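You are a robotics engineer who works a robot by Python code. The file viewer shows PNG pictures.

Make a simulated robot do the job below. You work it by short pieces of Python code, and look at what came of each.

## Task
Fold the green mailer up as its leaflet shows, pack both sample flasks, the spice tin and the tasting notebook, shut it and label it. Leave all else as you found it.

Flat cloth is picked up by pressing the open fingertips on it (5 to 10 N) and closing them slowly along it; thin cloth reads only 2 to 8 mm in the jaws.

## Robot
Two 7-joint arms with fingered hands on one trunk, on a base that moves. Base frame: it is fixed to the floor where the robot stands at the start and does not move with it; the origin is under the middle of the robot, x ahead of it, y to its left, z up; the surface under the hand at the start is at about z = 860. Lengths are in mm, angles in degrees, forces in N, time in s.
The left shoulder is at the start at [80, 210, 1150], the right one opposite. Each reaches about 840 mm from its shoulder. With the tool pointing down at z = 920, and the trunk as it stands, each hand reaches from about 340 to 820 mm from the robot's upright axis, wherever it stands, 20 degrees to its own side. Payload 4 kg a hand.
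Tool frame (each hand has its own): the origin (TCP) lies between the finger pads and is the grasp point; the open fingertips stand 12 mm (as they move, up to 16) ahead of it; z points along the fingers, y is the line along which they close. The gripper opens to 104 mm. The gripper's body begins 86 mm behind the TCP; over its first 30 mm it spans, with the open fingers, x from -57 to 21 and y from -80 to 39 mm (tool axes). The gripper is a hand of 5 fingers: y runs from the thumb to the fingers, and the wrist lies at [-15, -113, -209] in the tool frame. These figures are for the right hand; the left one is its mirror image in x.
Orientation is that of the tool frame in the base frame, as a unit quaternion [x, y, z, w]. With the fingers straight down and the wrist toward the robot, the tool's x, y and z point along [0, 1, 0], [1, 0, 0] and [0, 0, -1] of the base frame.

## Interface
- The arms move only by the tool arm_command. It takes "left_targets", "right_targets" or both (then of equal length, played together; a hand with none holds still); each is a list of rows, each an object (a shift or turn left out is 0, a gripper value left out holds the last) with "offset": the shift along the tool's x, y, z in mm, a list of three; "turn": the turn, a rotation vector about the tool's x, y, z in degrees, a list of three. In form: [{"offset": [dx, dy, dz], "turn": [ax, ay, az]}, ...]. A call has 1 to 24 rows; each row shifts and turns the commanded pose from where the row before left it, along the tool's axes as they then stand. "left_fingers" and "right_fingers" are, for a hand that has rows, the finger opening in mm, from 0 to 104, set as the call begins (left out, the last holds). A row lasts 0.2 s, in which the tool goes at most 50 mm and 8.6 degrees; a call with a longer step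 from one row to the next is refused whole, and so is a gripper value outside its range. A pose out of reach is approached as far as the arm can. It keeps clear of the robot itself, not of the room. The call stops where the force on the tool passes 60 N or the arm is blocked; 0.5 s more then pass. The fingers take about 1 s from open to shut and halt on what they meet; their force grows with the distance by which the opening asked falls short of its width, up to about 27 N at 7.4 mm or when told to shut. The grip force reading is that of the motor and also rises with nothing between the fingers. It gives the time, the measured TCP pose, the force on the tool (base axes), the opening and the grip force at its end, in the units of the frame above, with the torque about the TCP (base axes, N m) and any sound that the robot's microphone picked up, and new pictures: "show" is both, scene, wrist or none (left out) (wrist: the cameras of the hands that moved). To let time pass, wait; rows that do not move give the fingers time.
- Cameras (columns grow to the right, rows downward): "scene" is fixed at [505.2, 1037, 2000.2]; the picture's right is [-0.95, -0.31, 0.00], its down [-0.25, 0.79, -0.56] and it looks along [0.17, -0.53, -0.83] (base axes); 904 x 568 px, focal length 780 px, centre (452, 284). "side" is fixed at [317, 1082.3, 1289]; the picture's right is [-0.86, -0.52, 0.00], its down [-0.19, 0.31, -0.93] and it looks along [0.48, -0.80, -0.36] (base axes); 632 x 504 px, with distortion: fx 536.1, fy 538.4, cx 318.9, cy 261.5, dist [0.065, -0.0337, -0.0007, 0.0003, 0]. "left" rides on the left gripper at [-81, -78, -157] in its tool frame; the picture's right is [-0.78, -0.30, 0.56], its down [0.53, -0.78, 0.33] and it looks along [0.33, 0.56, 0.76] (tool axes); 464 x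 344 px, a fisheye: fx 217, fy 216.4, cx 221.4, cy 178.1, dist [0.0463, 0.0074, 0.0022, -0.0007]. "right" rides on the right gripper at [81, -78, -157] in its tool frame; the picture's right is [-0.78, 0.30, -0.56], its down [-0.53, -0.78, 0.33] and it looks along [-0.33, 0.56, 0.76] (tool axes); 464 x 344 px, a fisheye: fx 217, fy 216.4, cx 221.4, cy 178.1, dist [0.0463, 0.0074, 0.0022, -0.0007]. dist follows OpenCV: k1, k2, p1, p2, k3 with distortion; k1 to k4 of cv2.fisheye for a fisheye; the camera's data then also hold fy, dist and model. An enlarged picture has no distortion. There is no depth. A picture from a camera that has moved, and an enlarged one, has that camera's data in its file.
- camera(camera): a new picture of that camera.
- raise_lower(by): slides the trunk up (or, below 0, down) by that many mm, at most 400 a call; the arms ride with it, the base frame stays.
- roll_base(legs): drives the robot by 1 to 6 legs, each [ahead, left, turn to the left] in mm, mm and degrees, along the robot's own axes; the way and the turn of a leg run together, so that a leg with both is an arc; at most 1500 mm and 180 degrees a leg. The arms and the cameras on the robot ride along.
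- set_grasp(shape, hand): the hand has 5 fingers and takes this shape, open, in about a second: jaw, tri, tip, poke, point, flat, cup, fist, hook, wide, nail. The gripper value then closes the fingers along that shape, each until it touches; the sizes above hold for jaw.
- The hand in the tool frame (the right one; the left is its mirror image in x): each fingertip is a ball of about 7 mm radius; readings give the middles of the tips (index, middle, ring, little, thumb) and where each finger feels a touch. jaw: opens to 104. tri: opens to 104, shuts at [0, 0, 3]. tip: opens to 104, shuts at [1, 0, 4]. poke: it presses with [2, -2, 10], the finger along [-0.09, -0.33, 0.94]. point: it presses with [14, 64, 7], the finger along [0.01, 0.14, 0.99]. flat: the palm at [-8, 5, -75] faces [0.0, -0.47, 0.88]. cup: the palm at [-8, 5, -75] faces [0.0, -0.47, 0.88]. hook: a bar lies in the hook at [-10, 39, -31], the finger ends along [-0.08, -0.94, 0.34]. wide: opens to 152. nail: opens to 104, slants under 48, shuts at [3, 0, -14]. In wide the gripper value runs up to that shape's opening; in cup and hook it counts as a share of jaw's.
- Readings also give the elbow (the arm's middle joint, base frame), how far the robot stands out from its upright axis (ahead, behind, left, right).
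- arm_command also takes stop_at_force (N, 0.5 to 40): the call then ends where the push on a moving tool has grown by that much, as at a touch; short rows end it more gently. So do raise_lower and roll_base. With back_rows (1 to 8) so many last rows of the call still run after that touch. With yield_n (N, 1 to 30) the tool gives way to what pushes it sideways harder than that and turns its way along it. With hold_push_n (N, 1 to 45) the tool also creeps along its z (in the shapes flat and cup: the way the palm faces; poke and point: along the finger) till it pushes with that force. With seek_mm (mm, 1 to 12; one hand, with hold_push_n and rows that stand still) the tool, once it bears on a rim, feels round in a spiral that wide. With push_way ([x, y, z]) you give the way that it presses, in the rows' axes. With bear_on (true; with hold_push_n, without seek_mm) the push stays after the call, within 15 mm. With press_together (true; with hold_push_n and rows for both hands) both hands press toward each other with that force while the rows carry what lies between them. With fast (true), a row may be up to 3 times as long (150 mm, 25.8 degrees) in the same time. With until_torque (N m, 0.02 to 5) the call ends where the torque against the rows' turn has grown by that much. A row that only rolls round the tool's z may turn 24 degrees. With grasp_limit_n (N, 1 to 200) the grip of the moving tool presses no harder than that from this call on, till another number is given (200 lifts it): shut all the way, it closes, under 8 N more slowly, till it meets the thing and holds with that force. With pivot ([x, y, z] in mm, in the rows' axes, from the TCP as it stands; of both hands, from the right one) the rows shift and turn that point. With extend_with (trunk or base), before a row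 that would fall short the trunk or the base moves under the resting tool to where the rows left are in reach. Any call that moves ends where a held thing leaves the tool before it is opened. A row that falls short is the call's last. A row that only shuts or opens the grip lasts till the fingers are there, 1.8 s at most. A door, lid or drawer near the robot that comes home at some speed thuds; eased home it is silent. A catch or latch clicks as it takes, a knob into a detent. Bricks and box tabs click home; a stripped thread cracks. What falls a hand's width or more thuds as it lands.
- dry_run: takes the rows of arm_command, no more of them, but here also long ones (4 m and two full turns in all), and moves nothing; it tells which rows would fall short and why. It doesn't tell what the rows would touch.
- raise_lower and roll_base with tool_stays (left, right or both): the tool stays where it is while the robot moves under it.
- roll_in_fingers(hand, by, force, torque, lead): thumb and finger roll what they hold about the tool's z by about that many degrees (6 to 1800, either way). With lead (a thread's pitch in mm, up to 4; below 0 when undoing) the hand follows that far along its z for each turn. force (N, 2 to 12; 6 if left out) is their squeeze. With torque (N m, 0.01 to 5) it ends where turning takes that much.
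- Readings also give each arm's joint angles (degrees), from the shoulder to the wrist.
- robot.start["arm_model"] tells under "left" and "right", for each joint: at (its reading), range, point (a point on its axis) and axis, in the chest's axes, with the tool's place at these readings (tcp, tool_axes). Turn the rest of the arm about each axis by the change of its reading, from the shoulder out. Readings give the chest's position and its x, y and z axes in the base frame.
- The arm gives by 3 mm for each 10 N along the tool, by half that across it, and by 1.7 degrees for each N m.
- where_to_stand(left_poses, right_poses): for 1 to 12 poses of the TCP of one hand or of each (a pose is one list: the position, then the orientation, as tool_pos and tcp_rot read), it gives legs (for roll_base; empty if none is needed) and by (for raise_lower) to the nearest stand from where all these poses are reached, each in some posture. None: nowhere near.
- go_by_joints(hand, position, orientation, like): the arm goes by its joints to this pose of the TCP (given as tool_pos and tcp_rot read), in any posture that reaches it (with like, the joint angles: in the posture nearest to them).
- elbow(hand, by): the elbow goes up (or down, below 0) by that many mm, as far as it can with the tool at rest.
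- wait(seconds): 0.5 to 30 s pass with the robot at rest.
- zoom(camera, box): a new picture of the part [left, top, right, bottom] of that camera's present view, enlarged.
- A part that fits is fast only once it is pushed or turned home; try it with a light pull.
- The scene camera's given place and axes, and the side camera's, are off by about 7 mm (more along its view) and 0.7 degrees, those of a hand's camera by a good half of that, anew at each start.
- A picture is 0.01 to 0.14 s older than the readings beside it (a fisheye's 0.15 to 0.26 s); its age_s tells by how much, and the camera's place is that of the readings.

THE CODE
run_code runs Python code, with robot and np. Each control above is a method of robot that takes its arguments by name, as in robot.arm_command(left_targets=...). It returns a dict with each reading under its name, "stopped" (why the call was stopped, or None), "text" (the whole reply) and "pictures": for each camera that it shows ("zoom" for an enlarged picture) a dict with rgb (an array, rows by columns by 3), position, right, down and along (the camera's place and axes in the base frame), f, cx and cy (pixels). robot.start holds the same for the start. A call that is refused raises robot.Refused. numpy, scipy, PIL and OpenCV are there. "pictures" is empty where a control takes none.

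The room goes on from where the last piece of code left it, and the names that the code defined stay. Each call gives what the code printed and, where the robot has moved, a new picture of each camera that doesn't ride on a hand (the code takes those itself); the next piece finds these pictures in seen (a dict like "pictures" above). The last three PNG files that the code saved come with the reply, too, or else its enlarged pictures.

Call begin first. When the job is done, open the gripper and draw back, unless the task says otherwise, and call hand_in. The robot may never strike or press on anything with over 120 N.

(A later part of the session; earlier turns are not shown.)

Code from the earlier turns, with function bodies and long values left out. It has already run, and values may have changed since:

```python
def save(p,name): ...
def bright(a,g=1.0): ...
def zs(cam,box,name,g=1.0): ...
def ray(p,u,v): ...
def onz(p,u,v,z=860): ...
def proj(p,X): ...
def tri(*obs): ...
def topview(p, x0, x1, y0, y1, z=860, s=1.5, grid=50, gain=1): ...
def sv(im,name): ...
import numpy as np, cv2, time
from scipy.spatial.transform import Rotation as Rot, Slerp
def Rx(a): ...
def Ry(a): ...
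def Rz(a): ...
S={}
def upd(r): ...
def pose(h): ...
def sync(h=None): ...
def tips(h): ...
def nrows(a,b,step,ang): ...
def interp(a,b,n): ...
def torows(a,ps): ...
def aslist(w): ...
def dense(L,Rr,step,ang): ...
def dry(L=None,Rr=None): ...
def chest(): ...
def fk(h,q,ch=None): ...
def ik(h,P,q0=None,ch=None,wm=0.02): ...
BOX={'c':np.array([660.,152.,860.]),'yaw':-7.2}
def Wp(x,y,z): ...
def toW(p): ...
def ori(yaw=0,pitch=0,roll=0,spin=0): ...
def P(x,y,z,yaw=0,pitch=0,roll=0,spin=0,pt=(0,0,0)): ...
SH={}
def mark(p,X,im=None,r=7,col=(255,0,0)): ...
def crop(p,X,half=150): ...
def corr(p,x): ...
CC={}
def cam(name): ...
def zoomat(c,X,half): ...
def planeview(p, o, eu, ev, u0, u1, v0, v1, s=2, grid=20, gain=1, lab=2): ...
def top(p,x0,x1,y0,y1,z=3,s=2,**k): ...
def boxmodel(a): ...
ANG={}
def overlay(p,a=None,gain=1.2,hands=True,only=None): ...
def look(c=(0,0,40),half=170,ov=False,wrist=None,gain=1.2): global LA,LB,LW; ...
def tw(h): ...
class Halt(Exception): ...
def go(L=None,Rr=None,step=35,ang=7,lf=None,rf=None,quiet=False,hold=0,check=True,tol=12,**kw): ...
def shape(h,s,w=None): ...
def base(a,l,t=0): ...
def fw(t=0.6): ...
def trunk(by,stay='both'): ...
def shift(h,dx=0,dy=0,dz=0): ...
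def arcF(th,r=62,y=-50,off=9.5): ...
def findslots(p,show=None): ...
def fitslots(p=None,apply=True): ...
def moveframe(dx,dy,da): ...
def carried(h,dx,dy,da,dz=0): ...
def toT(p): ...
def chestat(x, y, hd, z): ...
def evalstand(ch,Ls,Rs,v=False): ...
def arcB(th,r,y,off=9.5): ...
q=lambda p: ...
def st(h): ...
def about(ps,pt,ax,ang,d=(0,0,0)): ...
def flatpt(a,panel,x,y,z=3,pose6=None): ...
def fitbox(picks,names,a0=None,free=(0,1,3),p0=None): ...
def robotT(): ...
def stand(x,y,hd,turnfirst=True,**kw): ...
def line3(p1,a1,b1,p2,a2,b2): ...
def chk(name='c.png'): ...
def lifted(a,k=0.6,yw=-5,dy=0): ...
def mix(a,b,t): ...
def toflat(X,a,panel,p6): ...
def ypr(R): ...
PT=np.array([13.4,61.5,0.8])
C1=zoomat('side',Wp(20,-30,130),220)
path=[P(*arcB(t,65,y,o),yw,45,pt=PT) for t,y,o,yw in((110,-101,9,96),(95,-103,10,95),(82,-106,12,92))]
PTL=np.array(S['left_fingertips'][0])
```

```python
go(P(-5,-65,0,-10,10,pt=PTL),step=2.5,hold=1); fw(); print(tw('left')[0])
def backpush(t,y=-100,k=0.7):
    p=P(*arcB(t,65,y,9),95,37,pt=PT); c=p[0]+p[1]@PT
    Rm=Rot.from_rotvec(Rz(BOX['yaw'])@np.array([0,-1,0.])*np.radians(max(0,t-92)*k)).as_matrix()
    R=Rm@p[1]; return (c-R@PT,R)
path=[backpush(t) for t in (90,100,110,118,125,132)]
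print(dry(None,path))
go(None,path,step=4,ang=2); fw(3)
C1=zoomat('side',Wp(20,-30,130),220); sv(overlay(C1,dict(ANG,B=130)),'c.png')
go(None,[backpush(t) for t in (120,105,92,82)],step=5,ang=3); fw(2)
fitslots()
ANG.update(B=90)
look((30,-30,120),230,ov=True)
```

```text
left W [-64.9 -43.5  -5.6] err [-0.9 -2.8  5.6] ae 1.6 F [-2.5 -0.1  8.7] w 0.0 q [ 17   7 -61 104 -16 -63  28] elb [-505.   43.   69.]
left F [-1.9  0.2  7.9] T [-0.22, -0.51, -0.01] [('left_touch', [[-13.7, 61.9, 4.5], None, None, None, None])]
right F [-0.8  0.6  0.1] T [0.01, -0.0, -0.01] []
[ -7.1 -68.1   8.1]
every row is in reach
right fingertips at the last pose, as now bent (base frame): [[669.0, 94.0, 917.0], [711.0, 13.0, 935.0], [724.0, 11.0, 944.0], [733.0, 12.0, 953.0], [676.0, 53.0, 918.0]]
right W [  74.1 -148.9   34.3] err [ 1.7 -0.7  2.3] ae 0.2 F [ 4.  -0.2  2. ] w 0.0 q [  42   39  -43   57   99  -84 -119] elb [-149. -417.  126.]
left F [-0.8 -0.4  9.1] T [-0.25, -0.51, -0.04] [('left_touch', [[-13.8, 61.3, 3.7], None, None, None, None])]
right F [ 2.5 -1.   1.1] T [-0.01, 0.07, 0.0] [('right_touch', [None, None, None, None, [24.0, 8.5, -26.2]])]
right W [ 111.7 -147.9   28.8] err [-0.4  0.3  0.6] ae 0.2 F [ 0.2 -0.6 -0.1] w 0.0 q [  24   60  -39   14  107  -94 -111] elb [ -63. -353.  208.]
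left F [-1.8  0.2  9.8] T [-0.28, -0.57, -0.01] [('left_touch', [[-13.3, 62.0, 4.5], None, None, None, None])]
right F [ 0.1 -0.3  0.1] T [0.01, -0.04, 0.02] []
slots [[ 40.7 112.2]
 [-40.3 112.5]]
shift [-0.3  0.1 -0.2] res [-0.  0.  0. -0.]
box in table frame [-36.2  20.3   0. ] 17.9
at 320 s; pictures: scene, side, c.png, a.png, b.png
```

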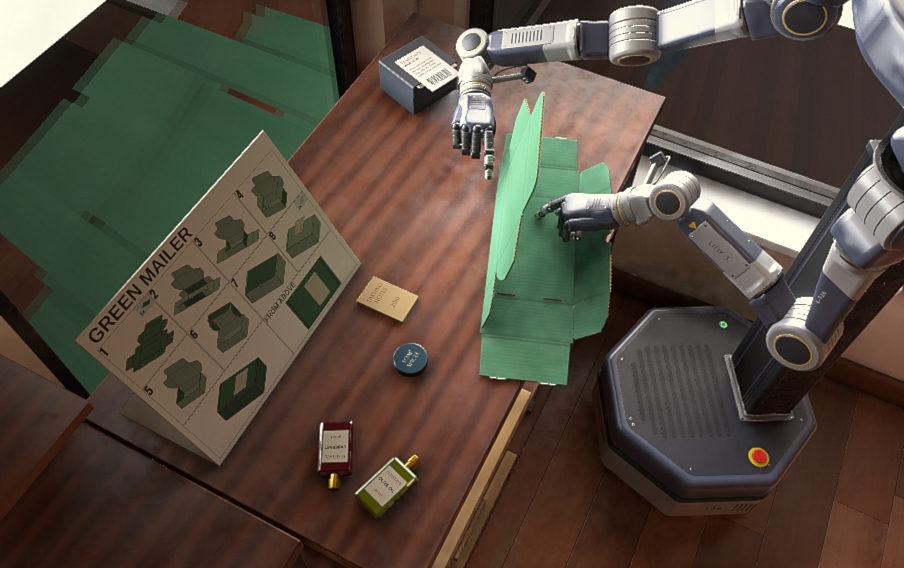

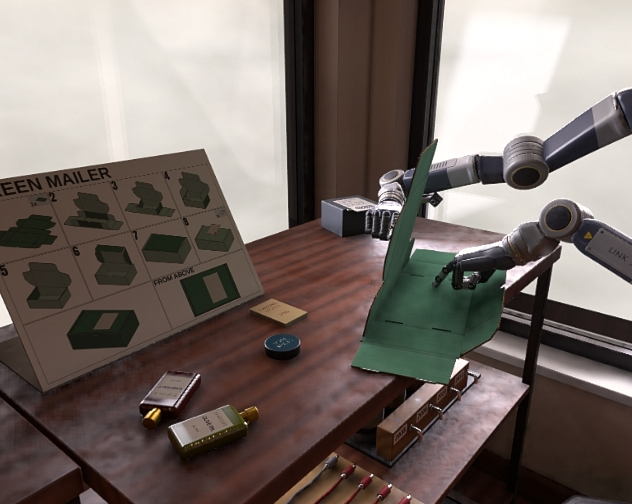

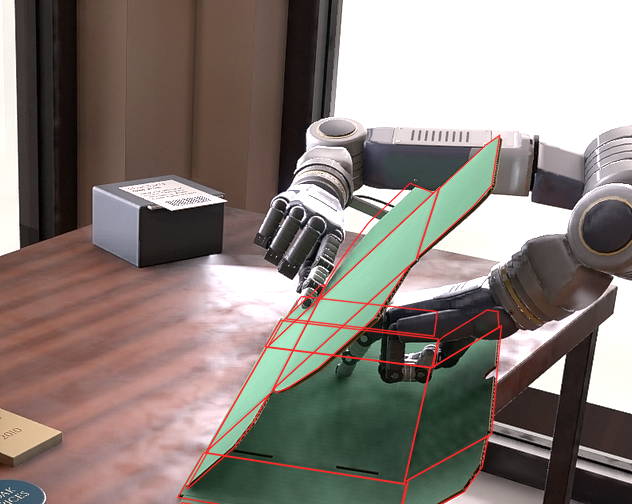

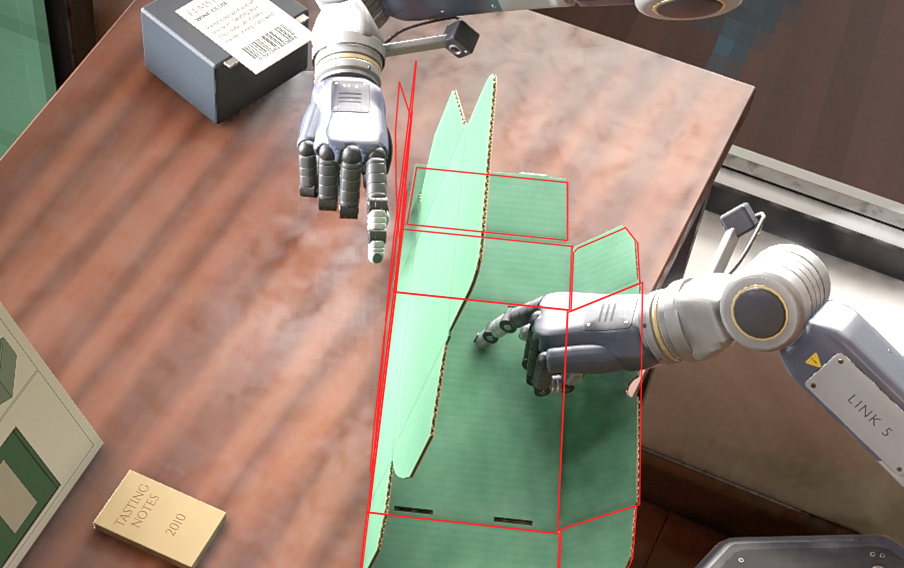

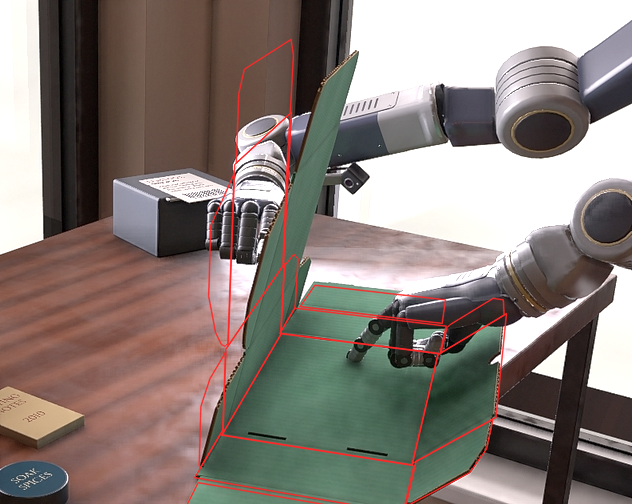

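```python
def greenmask(p):
    a=p['rgb'].astype(int); return ((a[...,1]-a[...,0]>12)&(a[...,1]-a[...,2]>4))
def render(p,a,p6=None,sc=1):
    m=np.zeros(p['rgb'].shape[:2],np.uint8)
    for n,poly in boxmodel(a)[0].items():
        q=poly if p6 is None else poly@Rot.from_euler('ZYX',p6[3:],degrees=True).as_matrix().T+p6[:3]
        Q=q@Rz(BOX['yaw']).T+BOX['c']
        if 'dist' in p and p.get('dist') is not None: Q=np.vstack([np.linspace(Q[i],Q[(i+1)%len(Q)],5) for i in range(len(Q))])
        pts=np.round(proj(p,Q)*8).astype(np.int32)
        cv2.fillPoly(m,[pts],1,8,3); cv2.polylines(m,[pts],True,1,2,8,3)
    return m>0
def autofit(pics,names,rng=25,a0=None,apply=True):
    a=dict(ANG if a0 is None else a0); gs=[greenmask(p) for p in pics]
    def score(a):
        s=0
        for p,g in zip(pics,gs):
            m=render(p,a); s+=(m&g).sum()-0.4*(m&~g).sum()
        return s
    for it,(rg,stp) in enumerate(((rng,2.5),(5,1),(2,.5))):
        for n in names:
            c=a.get(n,0); vs=np.arange(c-rg,c+rg+.01,stp); sc=[score(dict(a,**{n:v}))-0.5*abs(v-c) for v in vs]; a[n]=float(vs[int(np.argmax(sc))])
    print({n:a[n] for n in names})
    if apply: ANG.update(a)
    return a
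autofit([LA,LB],['B','Lid','Dr','Dl','F'],apply=True)
fw(12)
look((30,-30,120),230)
autofit([LA,LB],['B','Lid','Dr','Dl','F'])
sv(overlay(LA),'a.png');sv(overlay(LB),'b.png')
```

```text
{'B': 101.5, 'Lid': 0.0, 'Dr': -7.5, 'Dl': 4.5, 'F': 45.5}
left F [-0.1  0.   8. ] T [-0.24, -0.51, -0.03] [('left_touch', [[-14.9, 61.9, 5.0], None, None, None, None])]
right F [ 0.7 -0.1 -0.1] T [-0.01, -0.01, 0.0] []
{'B': 101.5, 'Lid': 0.0, 'Dr': -7.5, 'Dl': 4.5, 'F': 45.5}
at 332 s; pictures: scene, side, a.png, b.png
```

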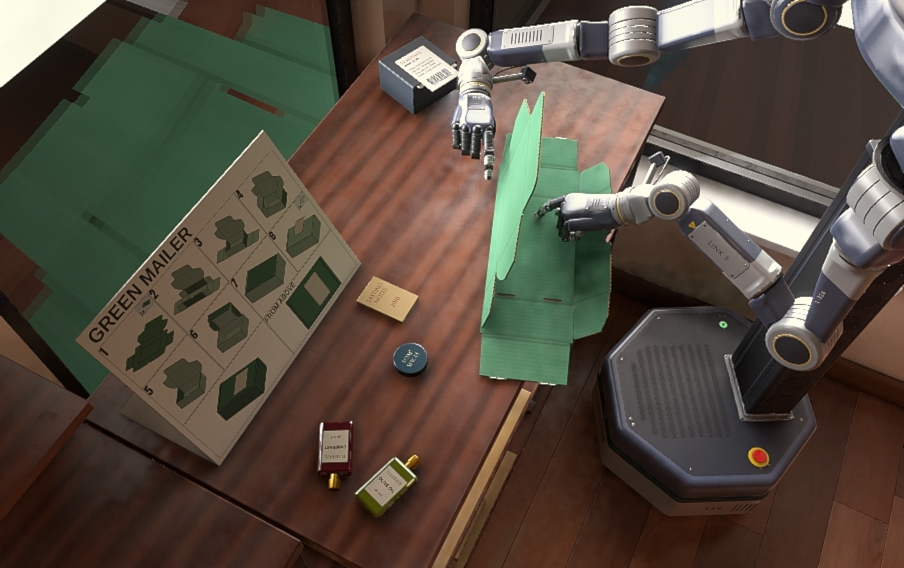

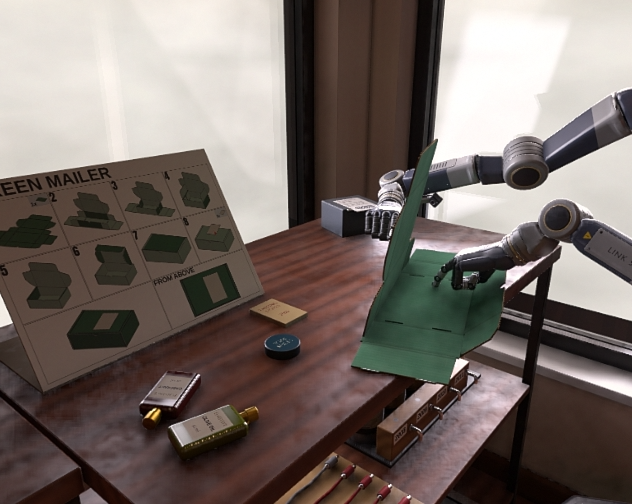

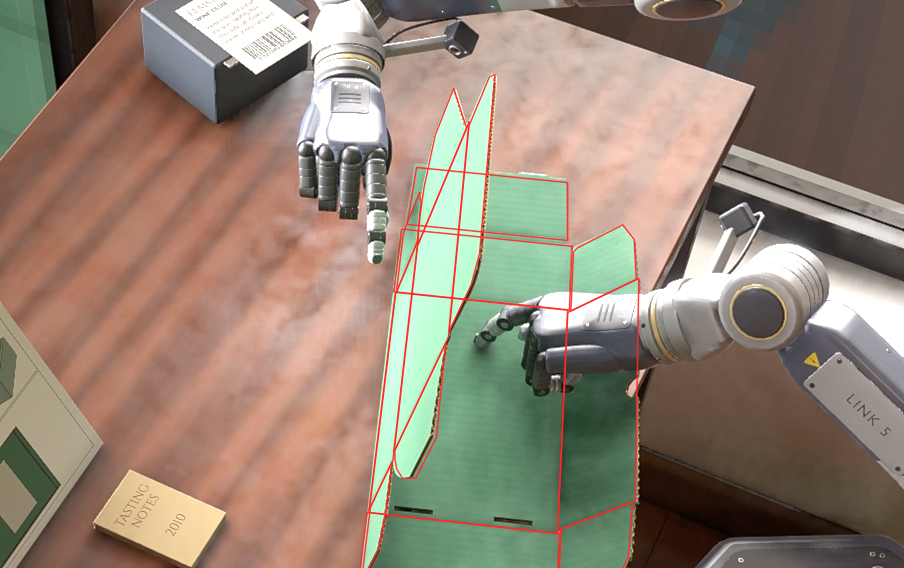

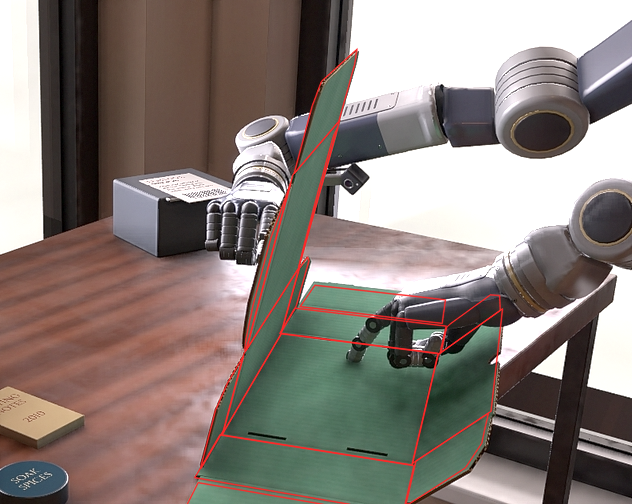

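```python
def lidin(t,y=-88,r=255,yw=72): return P(*arcB(t,r,y,-9.5),yw,32,pt=PT)
go(None,[P(95,-230,80,85,35,pt=PT),P(20,-230,230,72,32,pt=PT),lidin(107,-200),lidin(107)])
def meas(names,c=(30,-30,120),half=230):
    look(c,half); a=autofit([LA,LB],names,rng=15); sv(overlay(LA),'a.png');sv(overlay(LB),'b.png'); return a
go(None,[lidin(t) for t in (100,92,84)],step=8,quiet=True); meas(['B','Lid','T'])
go(None,[lidin(t) for t in (92,100,106)],step=8,quiet=True); meas(['B','Lid','T'])
```

```text
right W [  -8.5 -139.6  209.2] err [ 2.2  2.5 -1.5] ae 0.1 F [ 0.6 -0.2  0.2] w 0.0 q [ 58  40 -49 105  89 -77 -42] elb [-172. -463.  133.]
{'B': 86.5, 'Lid': -2.5, 'T': 3.0}
{'B': 89.0, 'Lid': -2.5, 'T': 3.5}
at 342 s; pictures: scene, side, a.png, b.png
```

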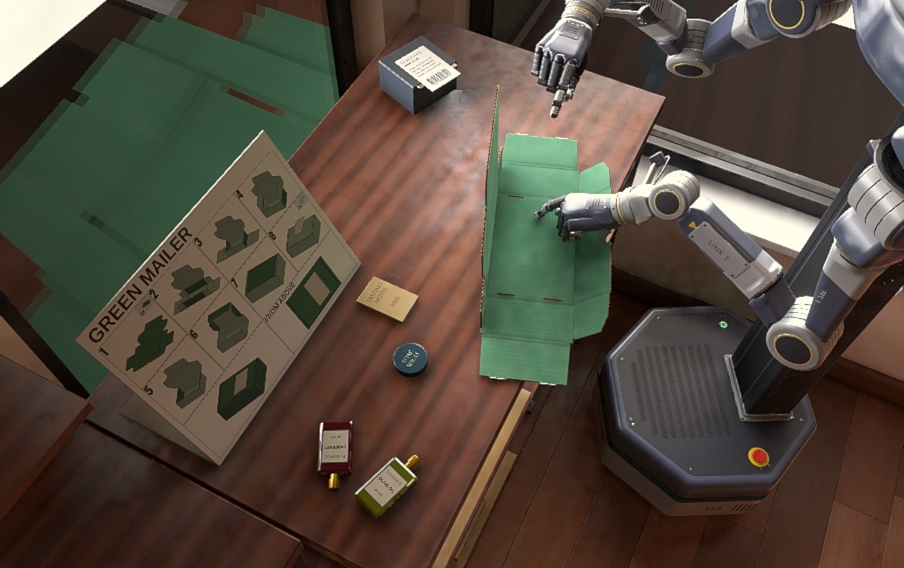

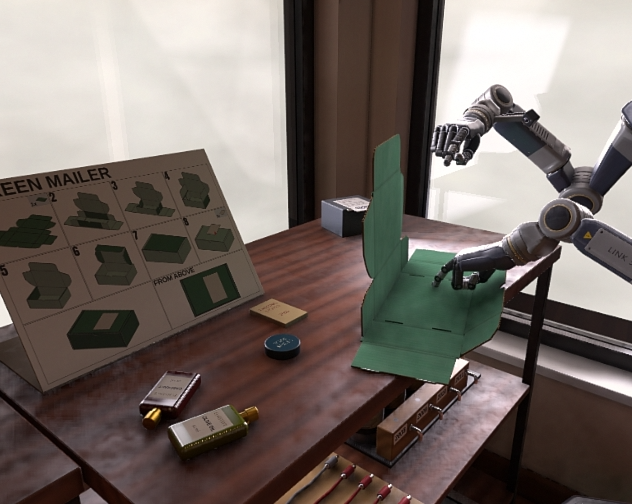

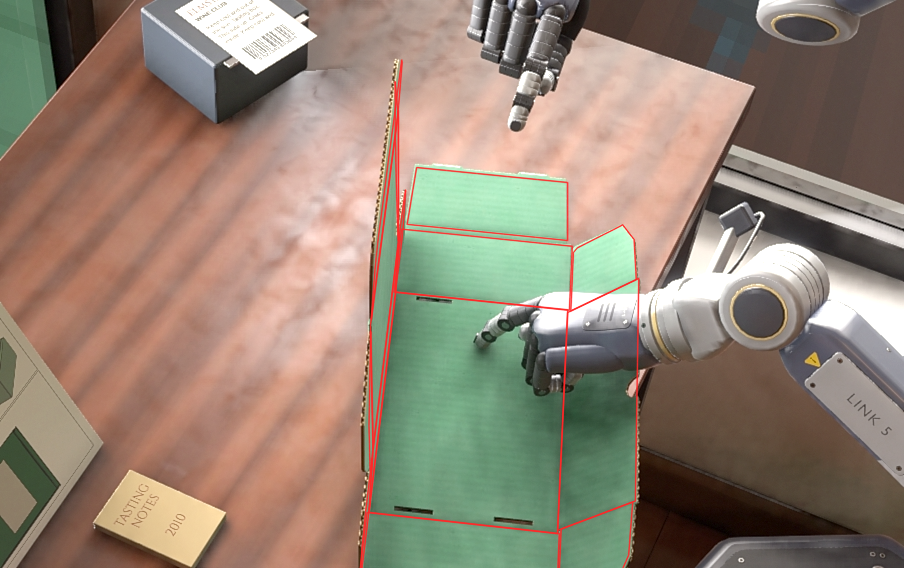

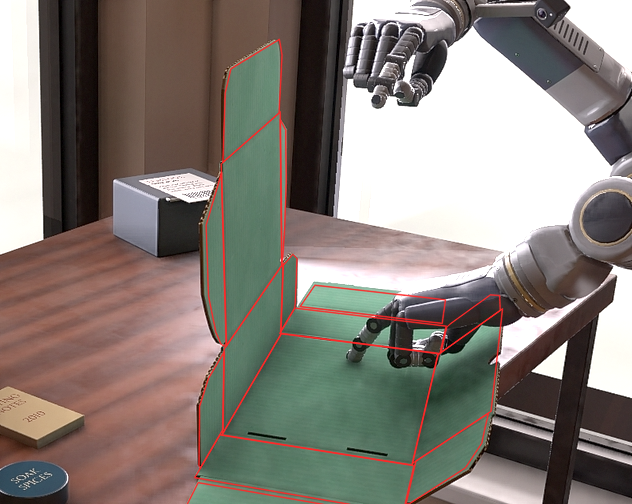

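```python
def toolview(p,ps,x=0,s=2.6):
    R=Rz(BOX['yaw']).T@ps[1]; o=toW(ps[0]+ps[1][:,0]*x)
    im=planeview(p,o,-R[:,1],-R[:,2],-120,130,-20,170,s,grid=10,gain=1.6)
    return im
ims=[]
for k in ['jaw','poke','point','flat','nail','hook']:
    p,ps,t=SH[k]; im=toolview(corr(p,CC['side']),ps,10); cv2.putText(im,k,(40,40),0,1,(255,0,0),2); ims.append(im)
sv(np.hstack(ims[:2]),'a.png');sv(np.hstack(ims[2:4]),'b.png');sv(np.hstack(ims[4:]),'c.png')
R=Rz(BOX['yaw']).T@SH['jaw'][1][1]; print(sum(-R[:,1]))
```

```text
-1.1456518355275098
at 342 s; pictures: a.png, b.png, c.png
```

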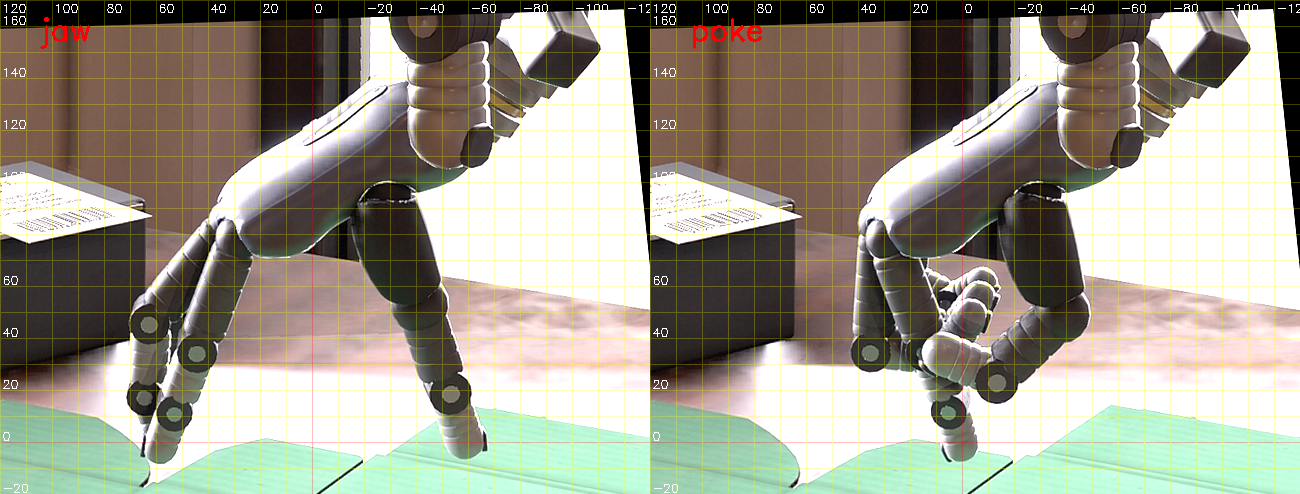

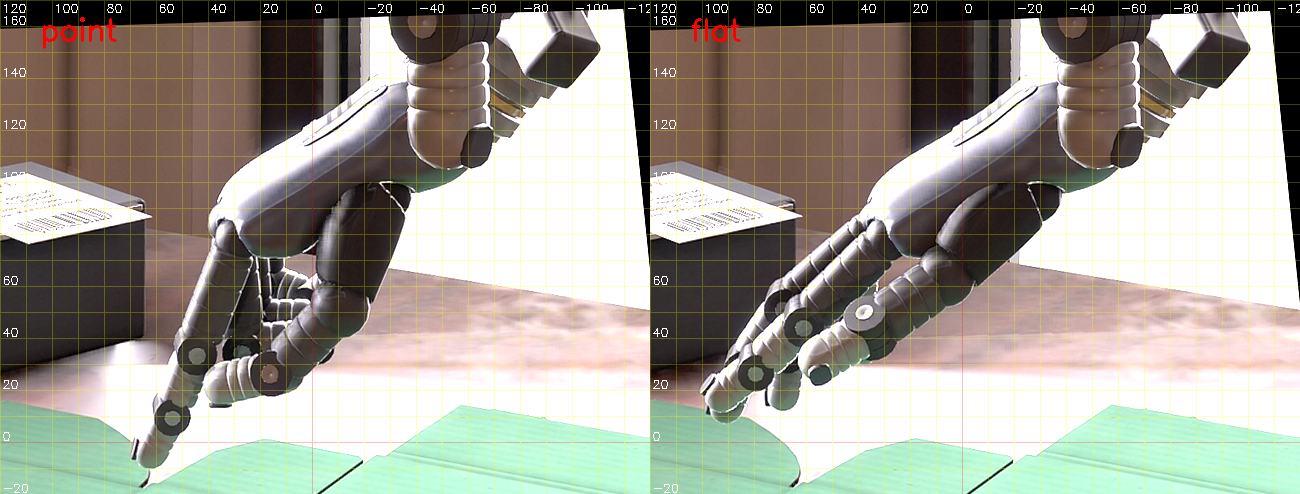

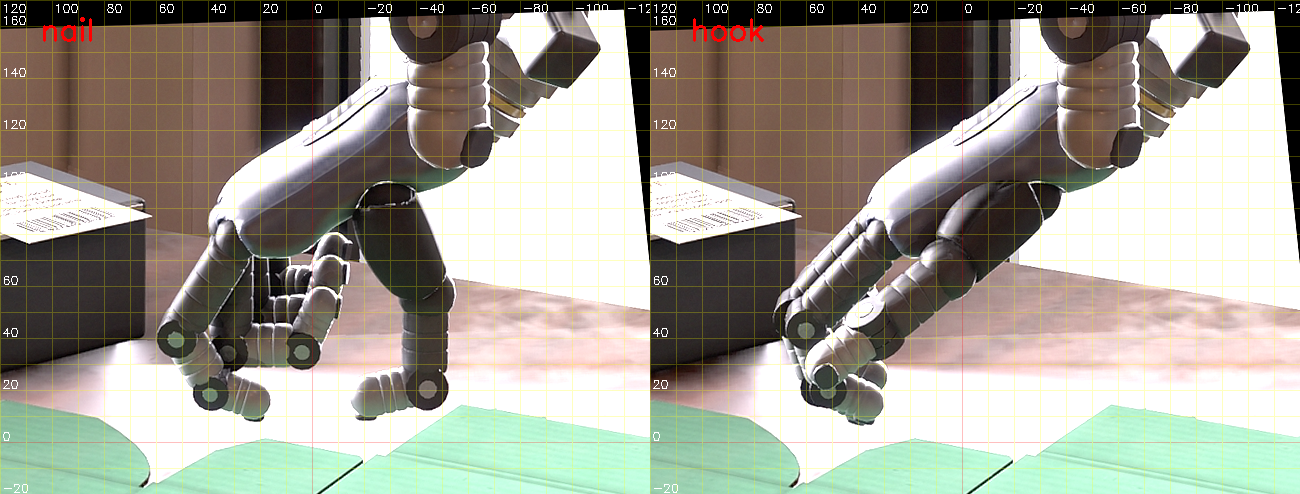

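```python
from scipy.optimize import brentq
MCP=np.array([[10,34,-78],[-10,36,-82],[-28,33,-82],[-45,25,-88.]]); LEN=[(46,26,16),(50,29,17),(46,28,17),(38,22,16)]
def chain(b,t,L,k,bulge):
    d=t-b; D=np.linalg.norm(d); e=d/D; n=bulge-e*np.dot(bulge,e); n/=np.linalg.norm(n)
    def pts(a):
        an=np.array([0,a,a*(1+k)]); return np.cumsum(np.c_[np.cos(an),-np.sin(an)]*np.array(L)[:,None],0)
    a=0 if D>=sum(L) else (1.95 if np.linalg.norm(pts(1.95)[-1])>D else brentq(lambda a:np.linalg.norm(pts(a)[-1])-D,0,1.95))
    q=pts(a); ph=np.arctan2(q[-1,1],q[-1,0]); c,s=np.cos(-ph),np.sin(-ph); q=q@np.array([[c,s],[-s,c]]); q*=D/np.linalg.norm(q[-1])
    return [b]+[b+e*x+n*y for x,y in q]
_hc={}
def handspheres(h,tp):
    key=(h,np.round(np.array(tp)).tobytes())
    if key in _hc: return _hc[key]
    tp=np.array(tp,float); m=np.array([-1,1,1.]) if h=='left' else np.ones(3); tp=tp*m; out=[];nm=[]
    def cap(a,b,r0,r1,n):
        a=np.array(a,float);b=np.array(b,float);k=max(2,int(np.linalg.norm(b-a)/5)+1)
        for t in np.linspace(0,1,k): out.append([*(a+(b-a)*t),r0+(r1-r0)*t]); nm.append(n)
    for i,n in enumerate(['idx','mid','ring','lit']):
        d=tp[i]-MCP[i]; c=chain(MCP[i],tp[i],LEN[i],0.7,np.array([0,d[2],-d[1]]))
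        cap(c[0],c[1],9,8.5,n+'1');cap(c[1],c[2],8,7.5,n+'2');cap(c[2],c[3],7.5,7,n+'3')
    b=np.array([8,-28,-95.]); d=tp[4]-b; c=chain(b,tp[4],(45,35,21),1.0,np.array([0,-d[2],d[1]]))
    cap(c[0],c[1],14,12,'th1');cap(c[1],c[2],10,9,'th2');cap(c[2],c[3],8.5,7.5,'th3')
    for x,y0,z0 in((6,22,-87),(-10,24,-90),(-26,22,-90),(-43,16,-92)): cap((x,y0,z0),(-15+(x+15)*.6,-38,-116),15,17,'palm')
    cap((-15,-48,-122),(-15,-100,-192),28,33,'wrist'); cap((-35,-113,-209),(5,-113,-209),45,45,'j6')
    cap((15,-78,-160),(75,-82,-162),8,8,'brk'); cap((81,-82,-163),(82,-84,-165),21,21,'cam')
    A=np.array(out); A[:,:3]*=m; _hc[key]=(A,np.array(nm)); return _hc[key]
def polydist(X,poly):
    o=poly[0]; n=np.cross(poly[1]-o,poly[2]-o)
    if np.linalg.norm(n)<1e-6: n=np.cross(poly[1]-o,poly[3]-o)
    n/=np.linalg.norm(n); dz=(X-o)@n; best=np.full(len(X),1e9); sg=[]
    for i in range(len(poly)):
        a,b=poly[i],poly[(i+1)%len(poly)]; e=b-a; t=np.clip((X-a)@e/(e@e),0,1)
        best=np.minimum(best,np.linalg.norm(X-a-t[:,None]*e,axis=1)); sg.append(np.cross(e,X-a)@n)
    sg=np.array(sg); ins=(sg>=0).all(0)|(sg<=0).all(0)
    return np.where(ins,np.abs(dz),best)-1.5
def hs(h,ps,tp=None):
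    A,nm=handspheres(h,S[h+'_fingertips'] if tp is None else tp); return toW(ps[0]+A[:,:3]@ps[1].T),A[:,3],nm
def clear(h,ps,a=None,tp=None,lim=6,other=None,otp=None,ret=False):
    X,r,nm=hs(h,ps,tp); res=[]
    for n,poly in boxmodel(ANG if a is None else a)[0].items():
        d=polydist(X,poly)-r
        for part in set(nm[d<lim]): res.append((round(float(d[nm==part].min()),1),str(part),n))
    XT=toT(X@Rz(BOX['yaw']).T+BOX['c']); d=np.hypot(np.maximum(0,-127+0.026*XT[:,1]-XT[:,0]),np.maximum(0,XT[:,2]))-r
    for part in set(nm[d<lim]): res.append((round(float(d[nm==part].min()),1),str(part),'table'))
    if other is not None:
        X2,r2,n2=hs('left' if h=='right' else 'right',other,otp); D=np.linalg.norm(X[:,None]-X2[None],axis=2)-r[:,None]-r2[None]
        i,j=np.unravel_index(D.argmin(),D.shape)
        if D[i,j]<25: res.append((round(float(D[i,j]),1),str(nm[i]),'other '+str(n2[j])))
    res.sort()
    return res if ret else ' '.join('%s-%s:%.0f'%(p,n,d) for d,p,n in res[:7])
TPS={'point':np.array([[13.4,61.5,0.8],[-9.8,-7.5,-56],[-25,-9.8,-61],[-36.8,-10,-65],[18,31,-26.5]]),
'poke':np.array([[2.6,-5.1,1.1],[-9.2,-4.5,-50],[-25,-7.1,-54],[-37.9,-8.3,-60],[15.9,4,-35.9]]),
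'flat':np.array([[11,93,-20.7],[-10.8,106,-18.6],[-33,97.7,-23.4],[-54.8,75,-37],[39.5,56,-47]])}
def TP(h,s): return TPS[s]*([-1,1,1] if h=='left' else 1)
def drawhand(p,h,im=None):
    X,r,nm=hs(h,pose(h)); im=np.ascontiguousarray(bright(p['rgb'],1.2)) if im is None else im
    Q=X@Rz(BOX['yaw']).T+BOX['c']; uv=proj(p,Q); d=(Q-p['position'])@p['along']
    for (u,v),rr,dd in list(zip(uv,r,d))[::2]: cv2.circle(im,(int(u),int(v)),int(rr*p['f']/dd),(255,60,60),1,cv2.LINE_AA)
    return im
sv(drawhand(LB,'right',drawhand(LB,'left')),'a.png'); sv(drawhand(LA,'right',drawhand(LA,'left')),'b.png')
ANG.update(B=88.5,Lid=-2,T=2)
print(clear('left',pose('left')))
HR=P(8,-45,5,62,0,pt=PT)
print('hold',clear('right',HR,dict(ANG,F=125)))
for t in(45,70,90,110,125): print(t,clear('left',P(*arcF(t,60,25),0,15,pt=PTL),dict(ANG,F=t),other=HR))
```

```text
idx3-base:-2 idx3-table:1
hold th1-F:-8 th1-Fr:-6 idx3-base:-4 th2-F:-3 th2-Fr:-3 idx3-table:-1
45 idx2-F:-9 idx3-F:-9
70 idx2-F:-3 idx3-F:-3
90 idx3-F:1 idx2-F:2
110 idx3-F:0
125 idx3-F:0
at 342 s; pictures: a.png, b.png
```

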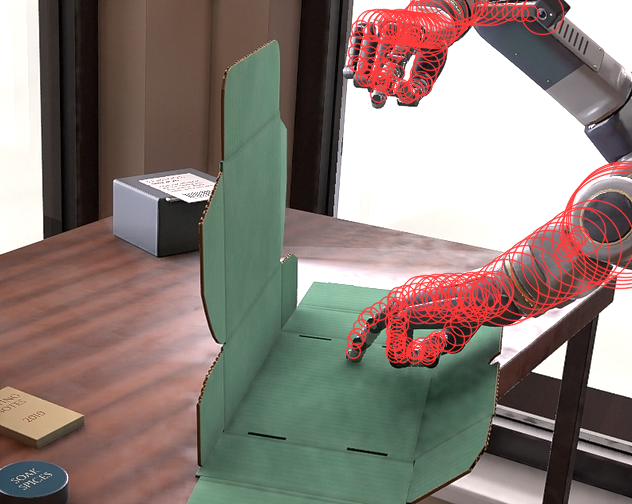

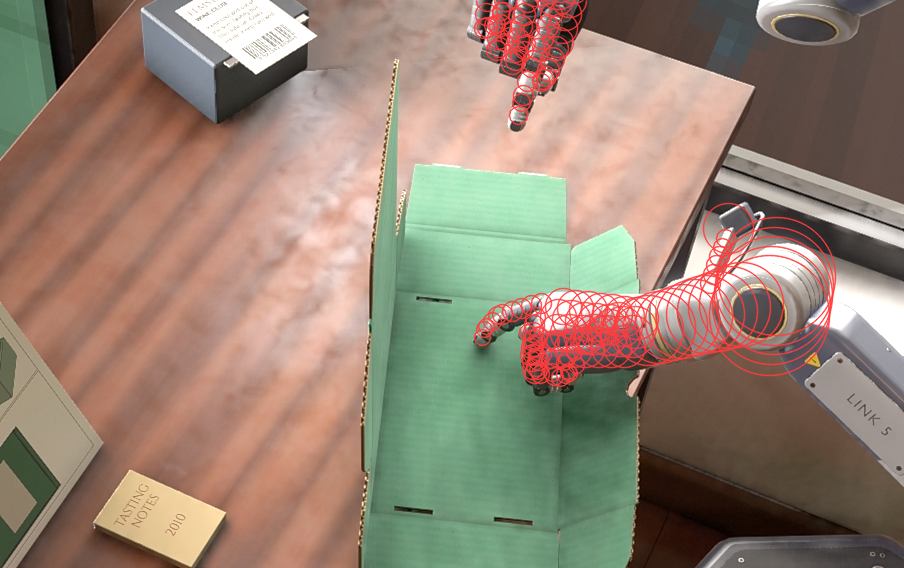

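```python
for x,yw,pt in[(5,80,0),(10,75,0),(0,85,0),(10,80,-10),(5,90,0)]:
    HR=P(x,-40,8,yw,pt,pt=PT); print(x,yw,pt,clear('right',HR,dict(ANG,F=125),lim=10))
HR=P(5,-40,8,80,0,pt=PT)
def frontpush(t,y=22): return P(*arcF(t,58,y),0,float(np.interp(t,[40,90,130],[45,25,15])),pt=PTL)
for t in(40,55,70,90,110,125): print(t,clear('left',frontpush(t),dict(ANG,F=t),other=HR))
print(dry([P(-60,-30,130,-10,15,pt=PTL),P(-170,22,110,0,35,pt=PTL),P(-170,22,35,0,45,pt=PTL)]+[frontpush(t) for t in (40,70,90,125)])[:300])
print(dry(None,[P(-10,-100,200,75,15,pt=PT),P(5,-40,100,80,0,pt=PT),HR])[:300])
```

```text
5 80 0 idx3-base:-1 idx3-table:2
10 75 0 idx3-base:-1 idx3-table:2
0 85 0 idx3-base:-1 idx3-table:2
10 80 -10 idx3-base:-2 idx3-table:1 palm-Lid:3 lit1-Lid:6 lit1-B:9
5 90 0 idx3-base:-1 idx3-table:2 palm-Lid:2 lit1-Lid:6 palm-Dr:6 lit1-B:7 lit2-B:10
40 idx2-F:-3 idx3-F:-3
55 idx2-F:-1 idx3-F:-1
70 idx3-F:1 idx2-F:1
90 idx3-F:1 idx2-F:5
110 idx3-F:0
125 idx3-F:0
every row is in reach
left fingertips at the last pose, as now bent (base frame): [[557.0, 196.0, 914.0], [471.0, 204.0, 950.0], [464.0, 218.0, 953.0], [461.0, 230.0, 958.0], [520.0, 185.0, 931.0]]
every row is in reach
right fingertips at the last pose, as now bent (base frame): [[624.0, 148.0, 869.0], [649.0, 78.0, 926.0], [664.0, 75.0, 932.0], [676.0, 76.0, 936.0], [622.0, 116.0, 896.0]]
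at 342 s; pictures: scene, side
```

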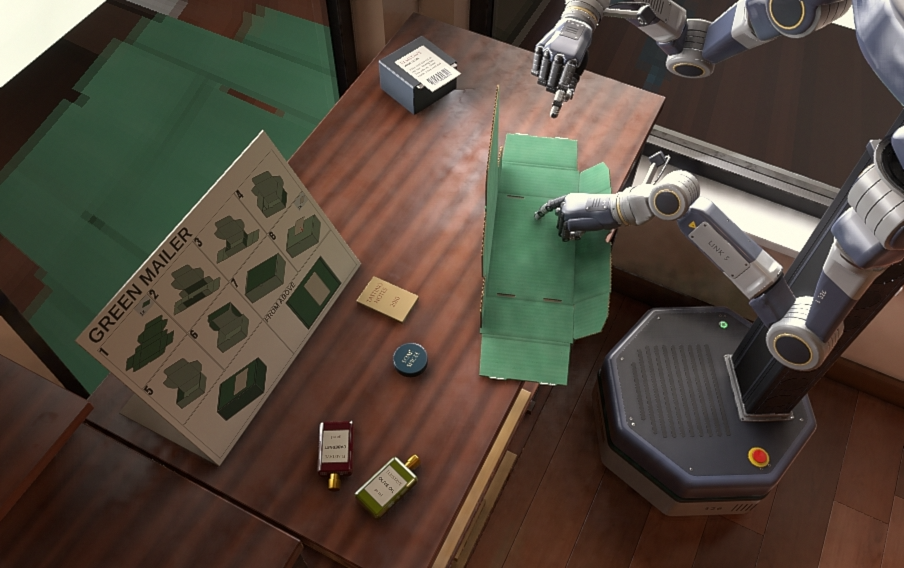

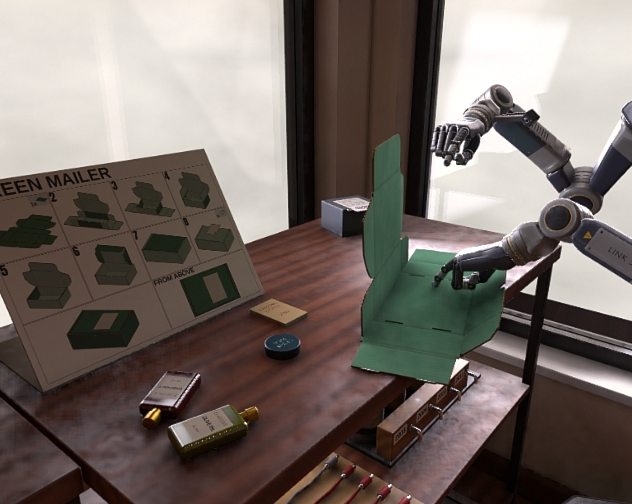

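```python
def holdpose(h,x,y,yw,pt,z): return P(x,y,z,yw,pt,pt=TP(h,'point'))
def mv(h,w,**k): return go(w,None,**k) if h=='left' else go(None,w,**k)
def force(h,t=0.6):
    upd(robot.wait(seconds=t)); return np.array(S[h+'_wrist_force'])@Rz(BOX['yaw'])
def presson(h,F=10,dz0=0):
    # lower by force feedback
    if dz0: mv(h,shift(h,dz=-dz0),step=3,quiet=True,check=False)
    for i in range(6):
        f=force(h)[2]
        if f>F-1.5: break
        mv(h,shift(h,dz=-float(np.clip((F-f)/1.3,1,4))),step=2.5,quiet=True,check=False,tol=20)
    print(h,'press',f,'tip',tw(h)[0],S.get(h+'_touch'))
print(clear('right',holdpose('right',-10,-25,86,0,8),dict(ANG,F=125),lim=10))
go([P(-5,-65,50,-10,10,pt=PTL),P(-60,-30,130,-10,15,pt=PTL),P(-170,22,110,0,35,pt=PTL),P(-170,22,35,0,45,pt=PTL)])
go(None,[P(-15,-90,190,78,15,pt=PT),holdpose('right',-10,-25,86,0,100),holdpose('right',-10,-25,86,0,20)])
presson('right',13,12)
go([frontpush(t) for t in (38,50,60,70,80,90)],step=5,ang=2.5); fw()
go([frontpush(t) for t in (100,110,120)],step=5,ang=2.5); fw(1.5)
look((-40,0,50),160); autofit([LA,LB],['F'],a0=dict(ANG,F=115)); sv(overlay(LB),'c.png')
go([frontpush(t) for t in (105,90,75)],step=4,ang=2.5)
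look((-40,0,50),160); autofit([LA,LB],['F'],a0=dict(ANG,F=90)); sv(overlay(LA),'a.png');sv(overlay(LB),'b.png')
```

```text
Traceback (most recent call last):
  File "code67", line 14, in <module>
    print(clear('right',holdpose('right',-10,-25,86,0,8),dict(ANG,F=125),lim=10))
                        ~~~~~~~~^^^^^^^^^^^^^^^^^^^^^^^^
  File "code67", line 2, in holdpose
    def holdpose(h,x,y,yw,pt,z): return P(x,y,z,yw,pt,pt=TP(h,'point'))
                                        ~^^^^^^^^^^^^^^^^^^^^^^^^^^^^^^
  File "code7", line 31, in P
    R=ori(yaw,pitch,roll,spin); return (Wp(x,y,z)-R@np.array(pt,float),R)
                                                  ~^~~~~~~~~~~~~~~~~~~
ValueError: matmul: Input operand 1 has a mismatch in its core dimension 0, with gufunc signature (n?,k),(k,m?)->(n?,m?) (size 5 is different from 3)
at 342 s; pictures: none, as the robot has not moved
```

```python
def holdpose(h,x,y,yw,pt,z): return P(x,y,z,yw,pt,pt=TP(h,'point')[0])
print(clear('right',holdpose('right',-10,-25,86,0,8),dict(ANG,F=125),lim=10))
go([P(-5,-65,50,-10,10,pt=PTL),P(-60,-30,130,-10,15,pt=PTL),P(-170,22,110,0,35,pt=PTL),P(-170,22,35,0,45,pt=PTL)])
go(None,[P(-15,-90,190,78,15,pt=PT),holdpose('right',-10,-25,86,0,100),holdpose('right',-10,-25,86,0,20)])
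presson('right',13,12)
go([frontpush(t) for t in (38,50,60,70,80,90)],step=5,ang=2.5); fw()
go([frontpush(t) for t in (100,110,120)],step=5,ang=2.5); fw(1.5)
look((-40,0,50),160); autofit([LA,LB],['F'],a0=dict(ANG,F=115)); sv(overlay(LB),'c.png')
go([frontpush(t) for t in (105,90,75)],step=4,ang=2.5)
look((-40,0,50),160); autofit([LA,LB],['F'],a0=dict(ANG,F=90)); sv(overlay(LA),'a.png');sv(overlay(LB),'b.png')
```

```text
idx3-base:-1 idx3-table:2 th1-F:6 th2-F:8
left W [-215.6   34.   -12.7] err [-1.  -1.7 -2.8] ae 0.7 F [-0.6  0.8 -0.2] w 96.0 q [ -40  -42  -16  106 -115  -49  117] elb [-723.   70.  159.]
right W [  3.2 -89.8  19.5] err [ 4.1 -2.5 -1.3] ae 0.2 F [-1.  -0.  -0.2] w 0.0 q [ 40  47 -68  83  70 -75 -48] elb [-113. -423.  160.]
right press 14.3 tip [-10.2 -22.    7.5] [[16.2, 66.0, 5.1], None, None, None, None]
left W [-146.    35.4   31.6] err [-2.7 -0.3 -1. ] ae 0.5 F [-4.5 -0.5 -1.5] w 96.0 q [-30 -26 -11 124 -42 -46  42] elb [-658.   25.  110.]
left F [-3.7  0.6 -1.5] T [0.0, -0.04, 0.03] [('left_touch', [[-10.2, 69.8, 4.6], None, None, None, None])]
right F [ 1.4 -2.6 14. ] T [0.96, 0.15, -0.09] [('right_touch', [[16.8, 65.7, 5.0], None, None, None, None])]
left W [-118.    35.1   39.5] err [-2.  -0.6  2.2] ae 0.4 F [-3.6  0.2  0.4] w 0.1 q [-29 -14  -8 124 -26 -60  28] elb [-603.   19.   84.]
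left F [-3.1 -0.1  0.4] T [0.01, -0.06, -0.02] [('left_touch', [[-10.8, 72.4, 4.0], None, None, None, None])]
right F [ 0.6 -1.1 14.4] T [1.0, 0.14, -0.04] [('right_touch', [[15.5, 66.4, 5.1], None, None, None, None])]
{'F': 116.5}
left W [-154.8   34.3   22.3] err [ 0.1 -1.4  0. ] ae 0.2 F [0.3 0.2 0.2] w 95.9 q [-26 -33 -15 121 -60 -36  58] elb [-688.   16.  130.]
{'F': 84.0}
at 366 s; pictures: scene, side, c.png, a.png, b.png
```

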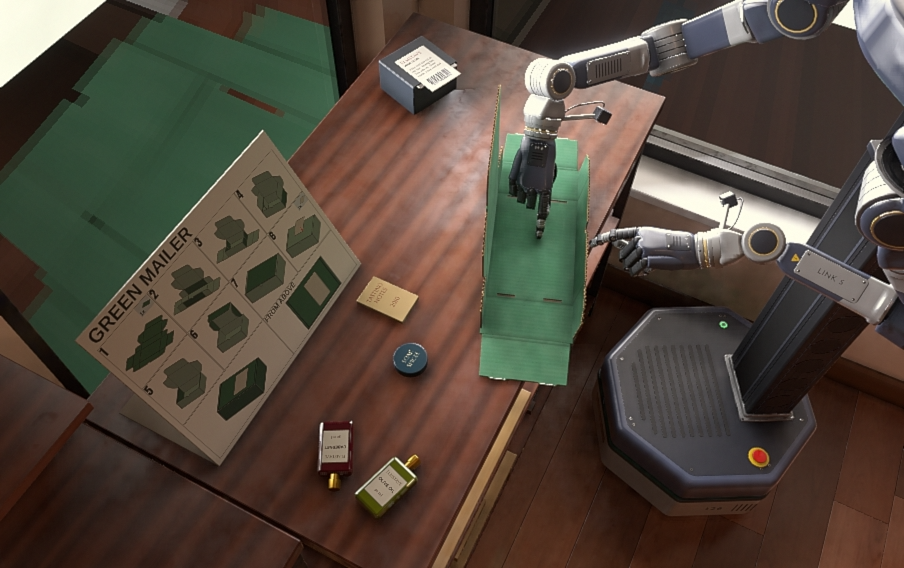

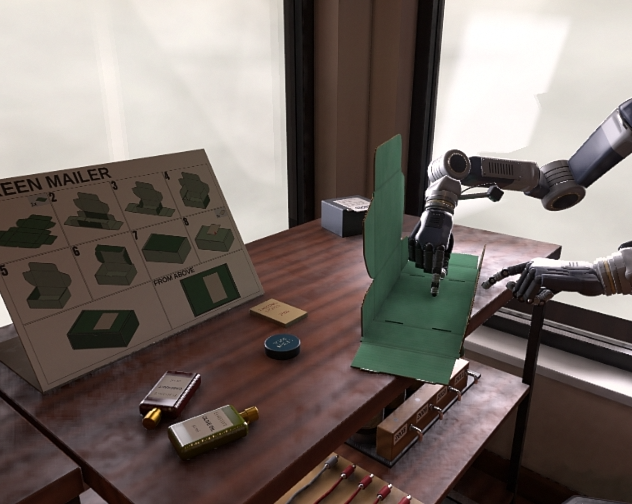

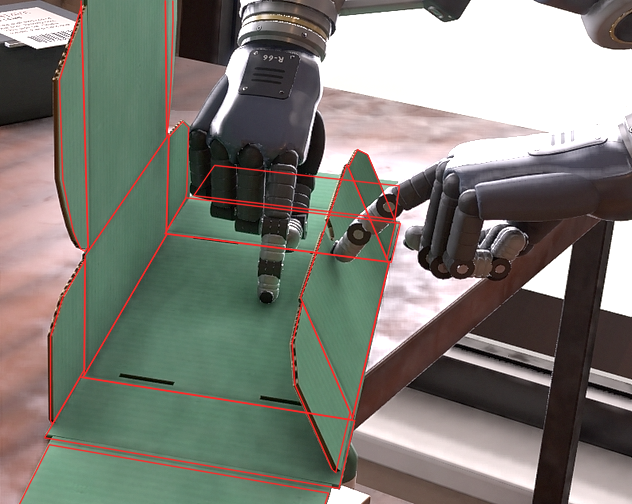

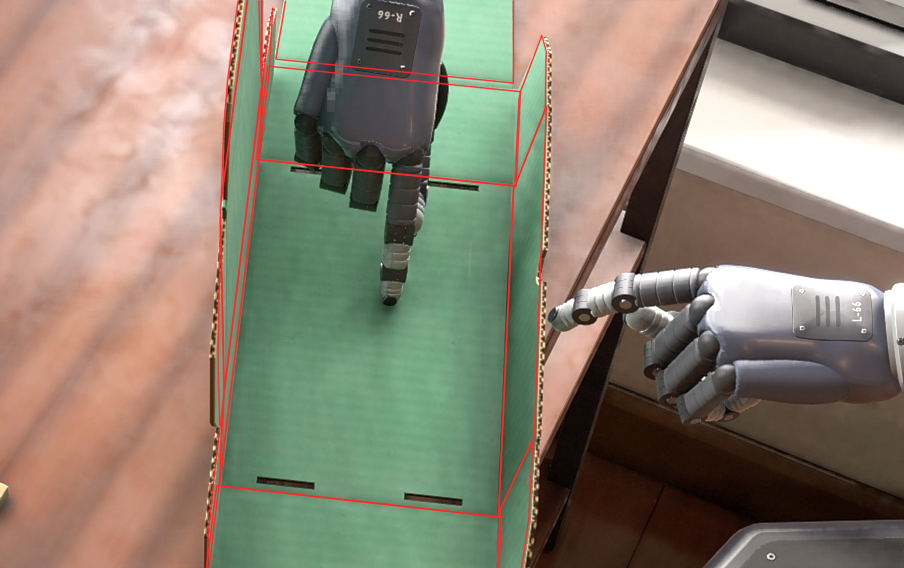

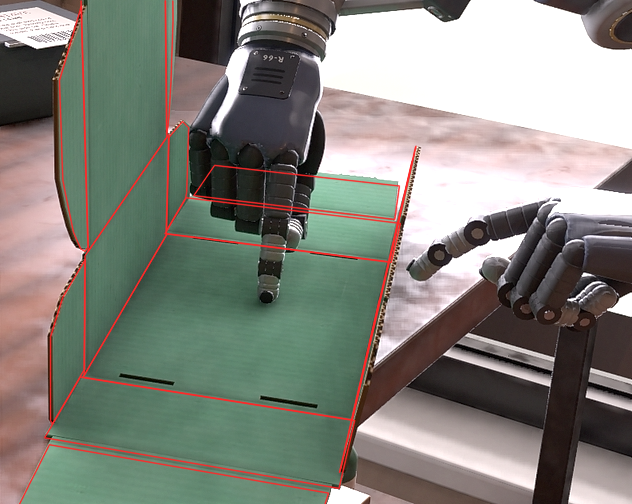

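```python
go([frontpush(t) for t in (90,105,116,126)],step=6,ang=2.5); fw(1.5)
go([frontpush(t) for t in (110,95,78)],step=4,ang=2.5)
look((-40,0,50),160); autofit([LA,LB],['F'],a0=dict(ANG,F=90)); sv(overlay(LA),'a.png');sv(overlay(LB),'b.png')
```

```text
left W [-112.6   34.8   38.3] err [-1.7 -0.9  1.9] ae 0.4 F [-3.5  0.3  0.5] w 0.2 q [-28 -11  -7 122 -24 -62  26] elb [-587.   19.   81.]
left F [-1.7 -0.1  1.7] T [0.05, -0.14, -0.05] [('left_touch', [[-11.5, 71.1, 3.6], None, None, None, None])]
right F [ 0.4 -0.7 13.9] T [0.92, 0.13, -0.06] [('right_touch', [[15.5, 65.9, 5.2], None, None, None, None])]
left W [-152.2   34.7   24.2] err [ 0.5 -1.  -0.4] ae 0.4 F [ 0.3  0.5 -0.6] w 95.6 q [-27 -32 -14 122 -56 -37  54] elb [-684.   17.  124.]
{'F': 93.5}
at 373 s; pictures: scene, side, a.png, b.png
```

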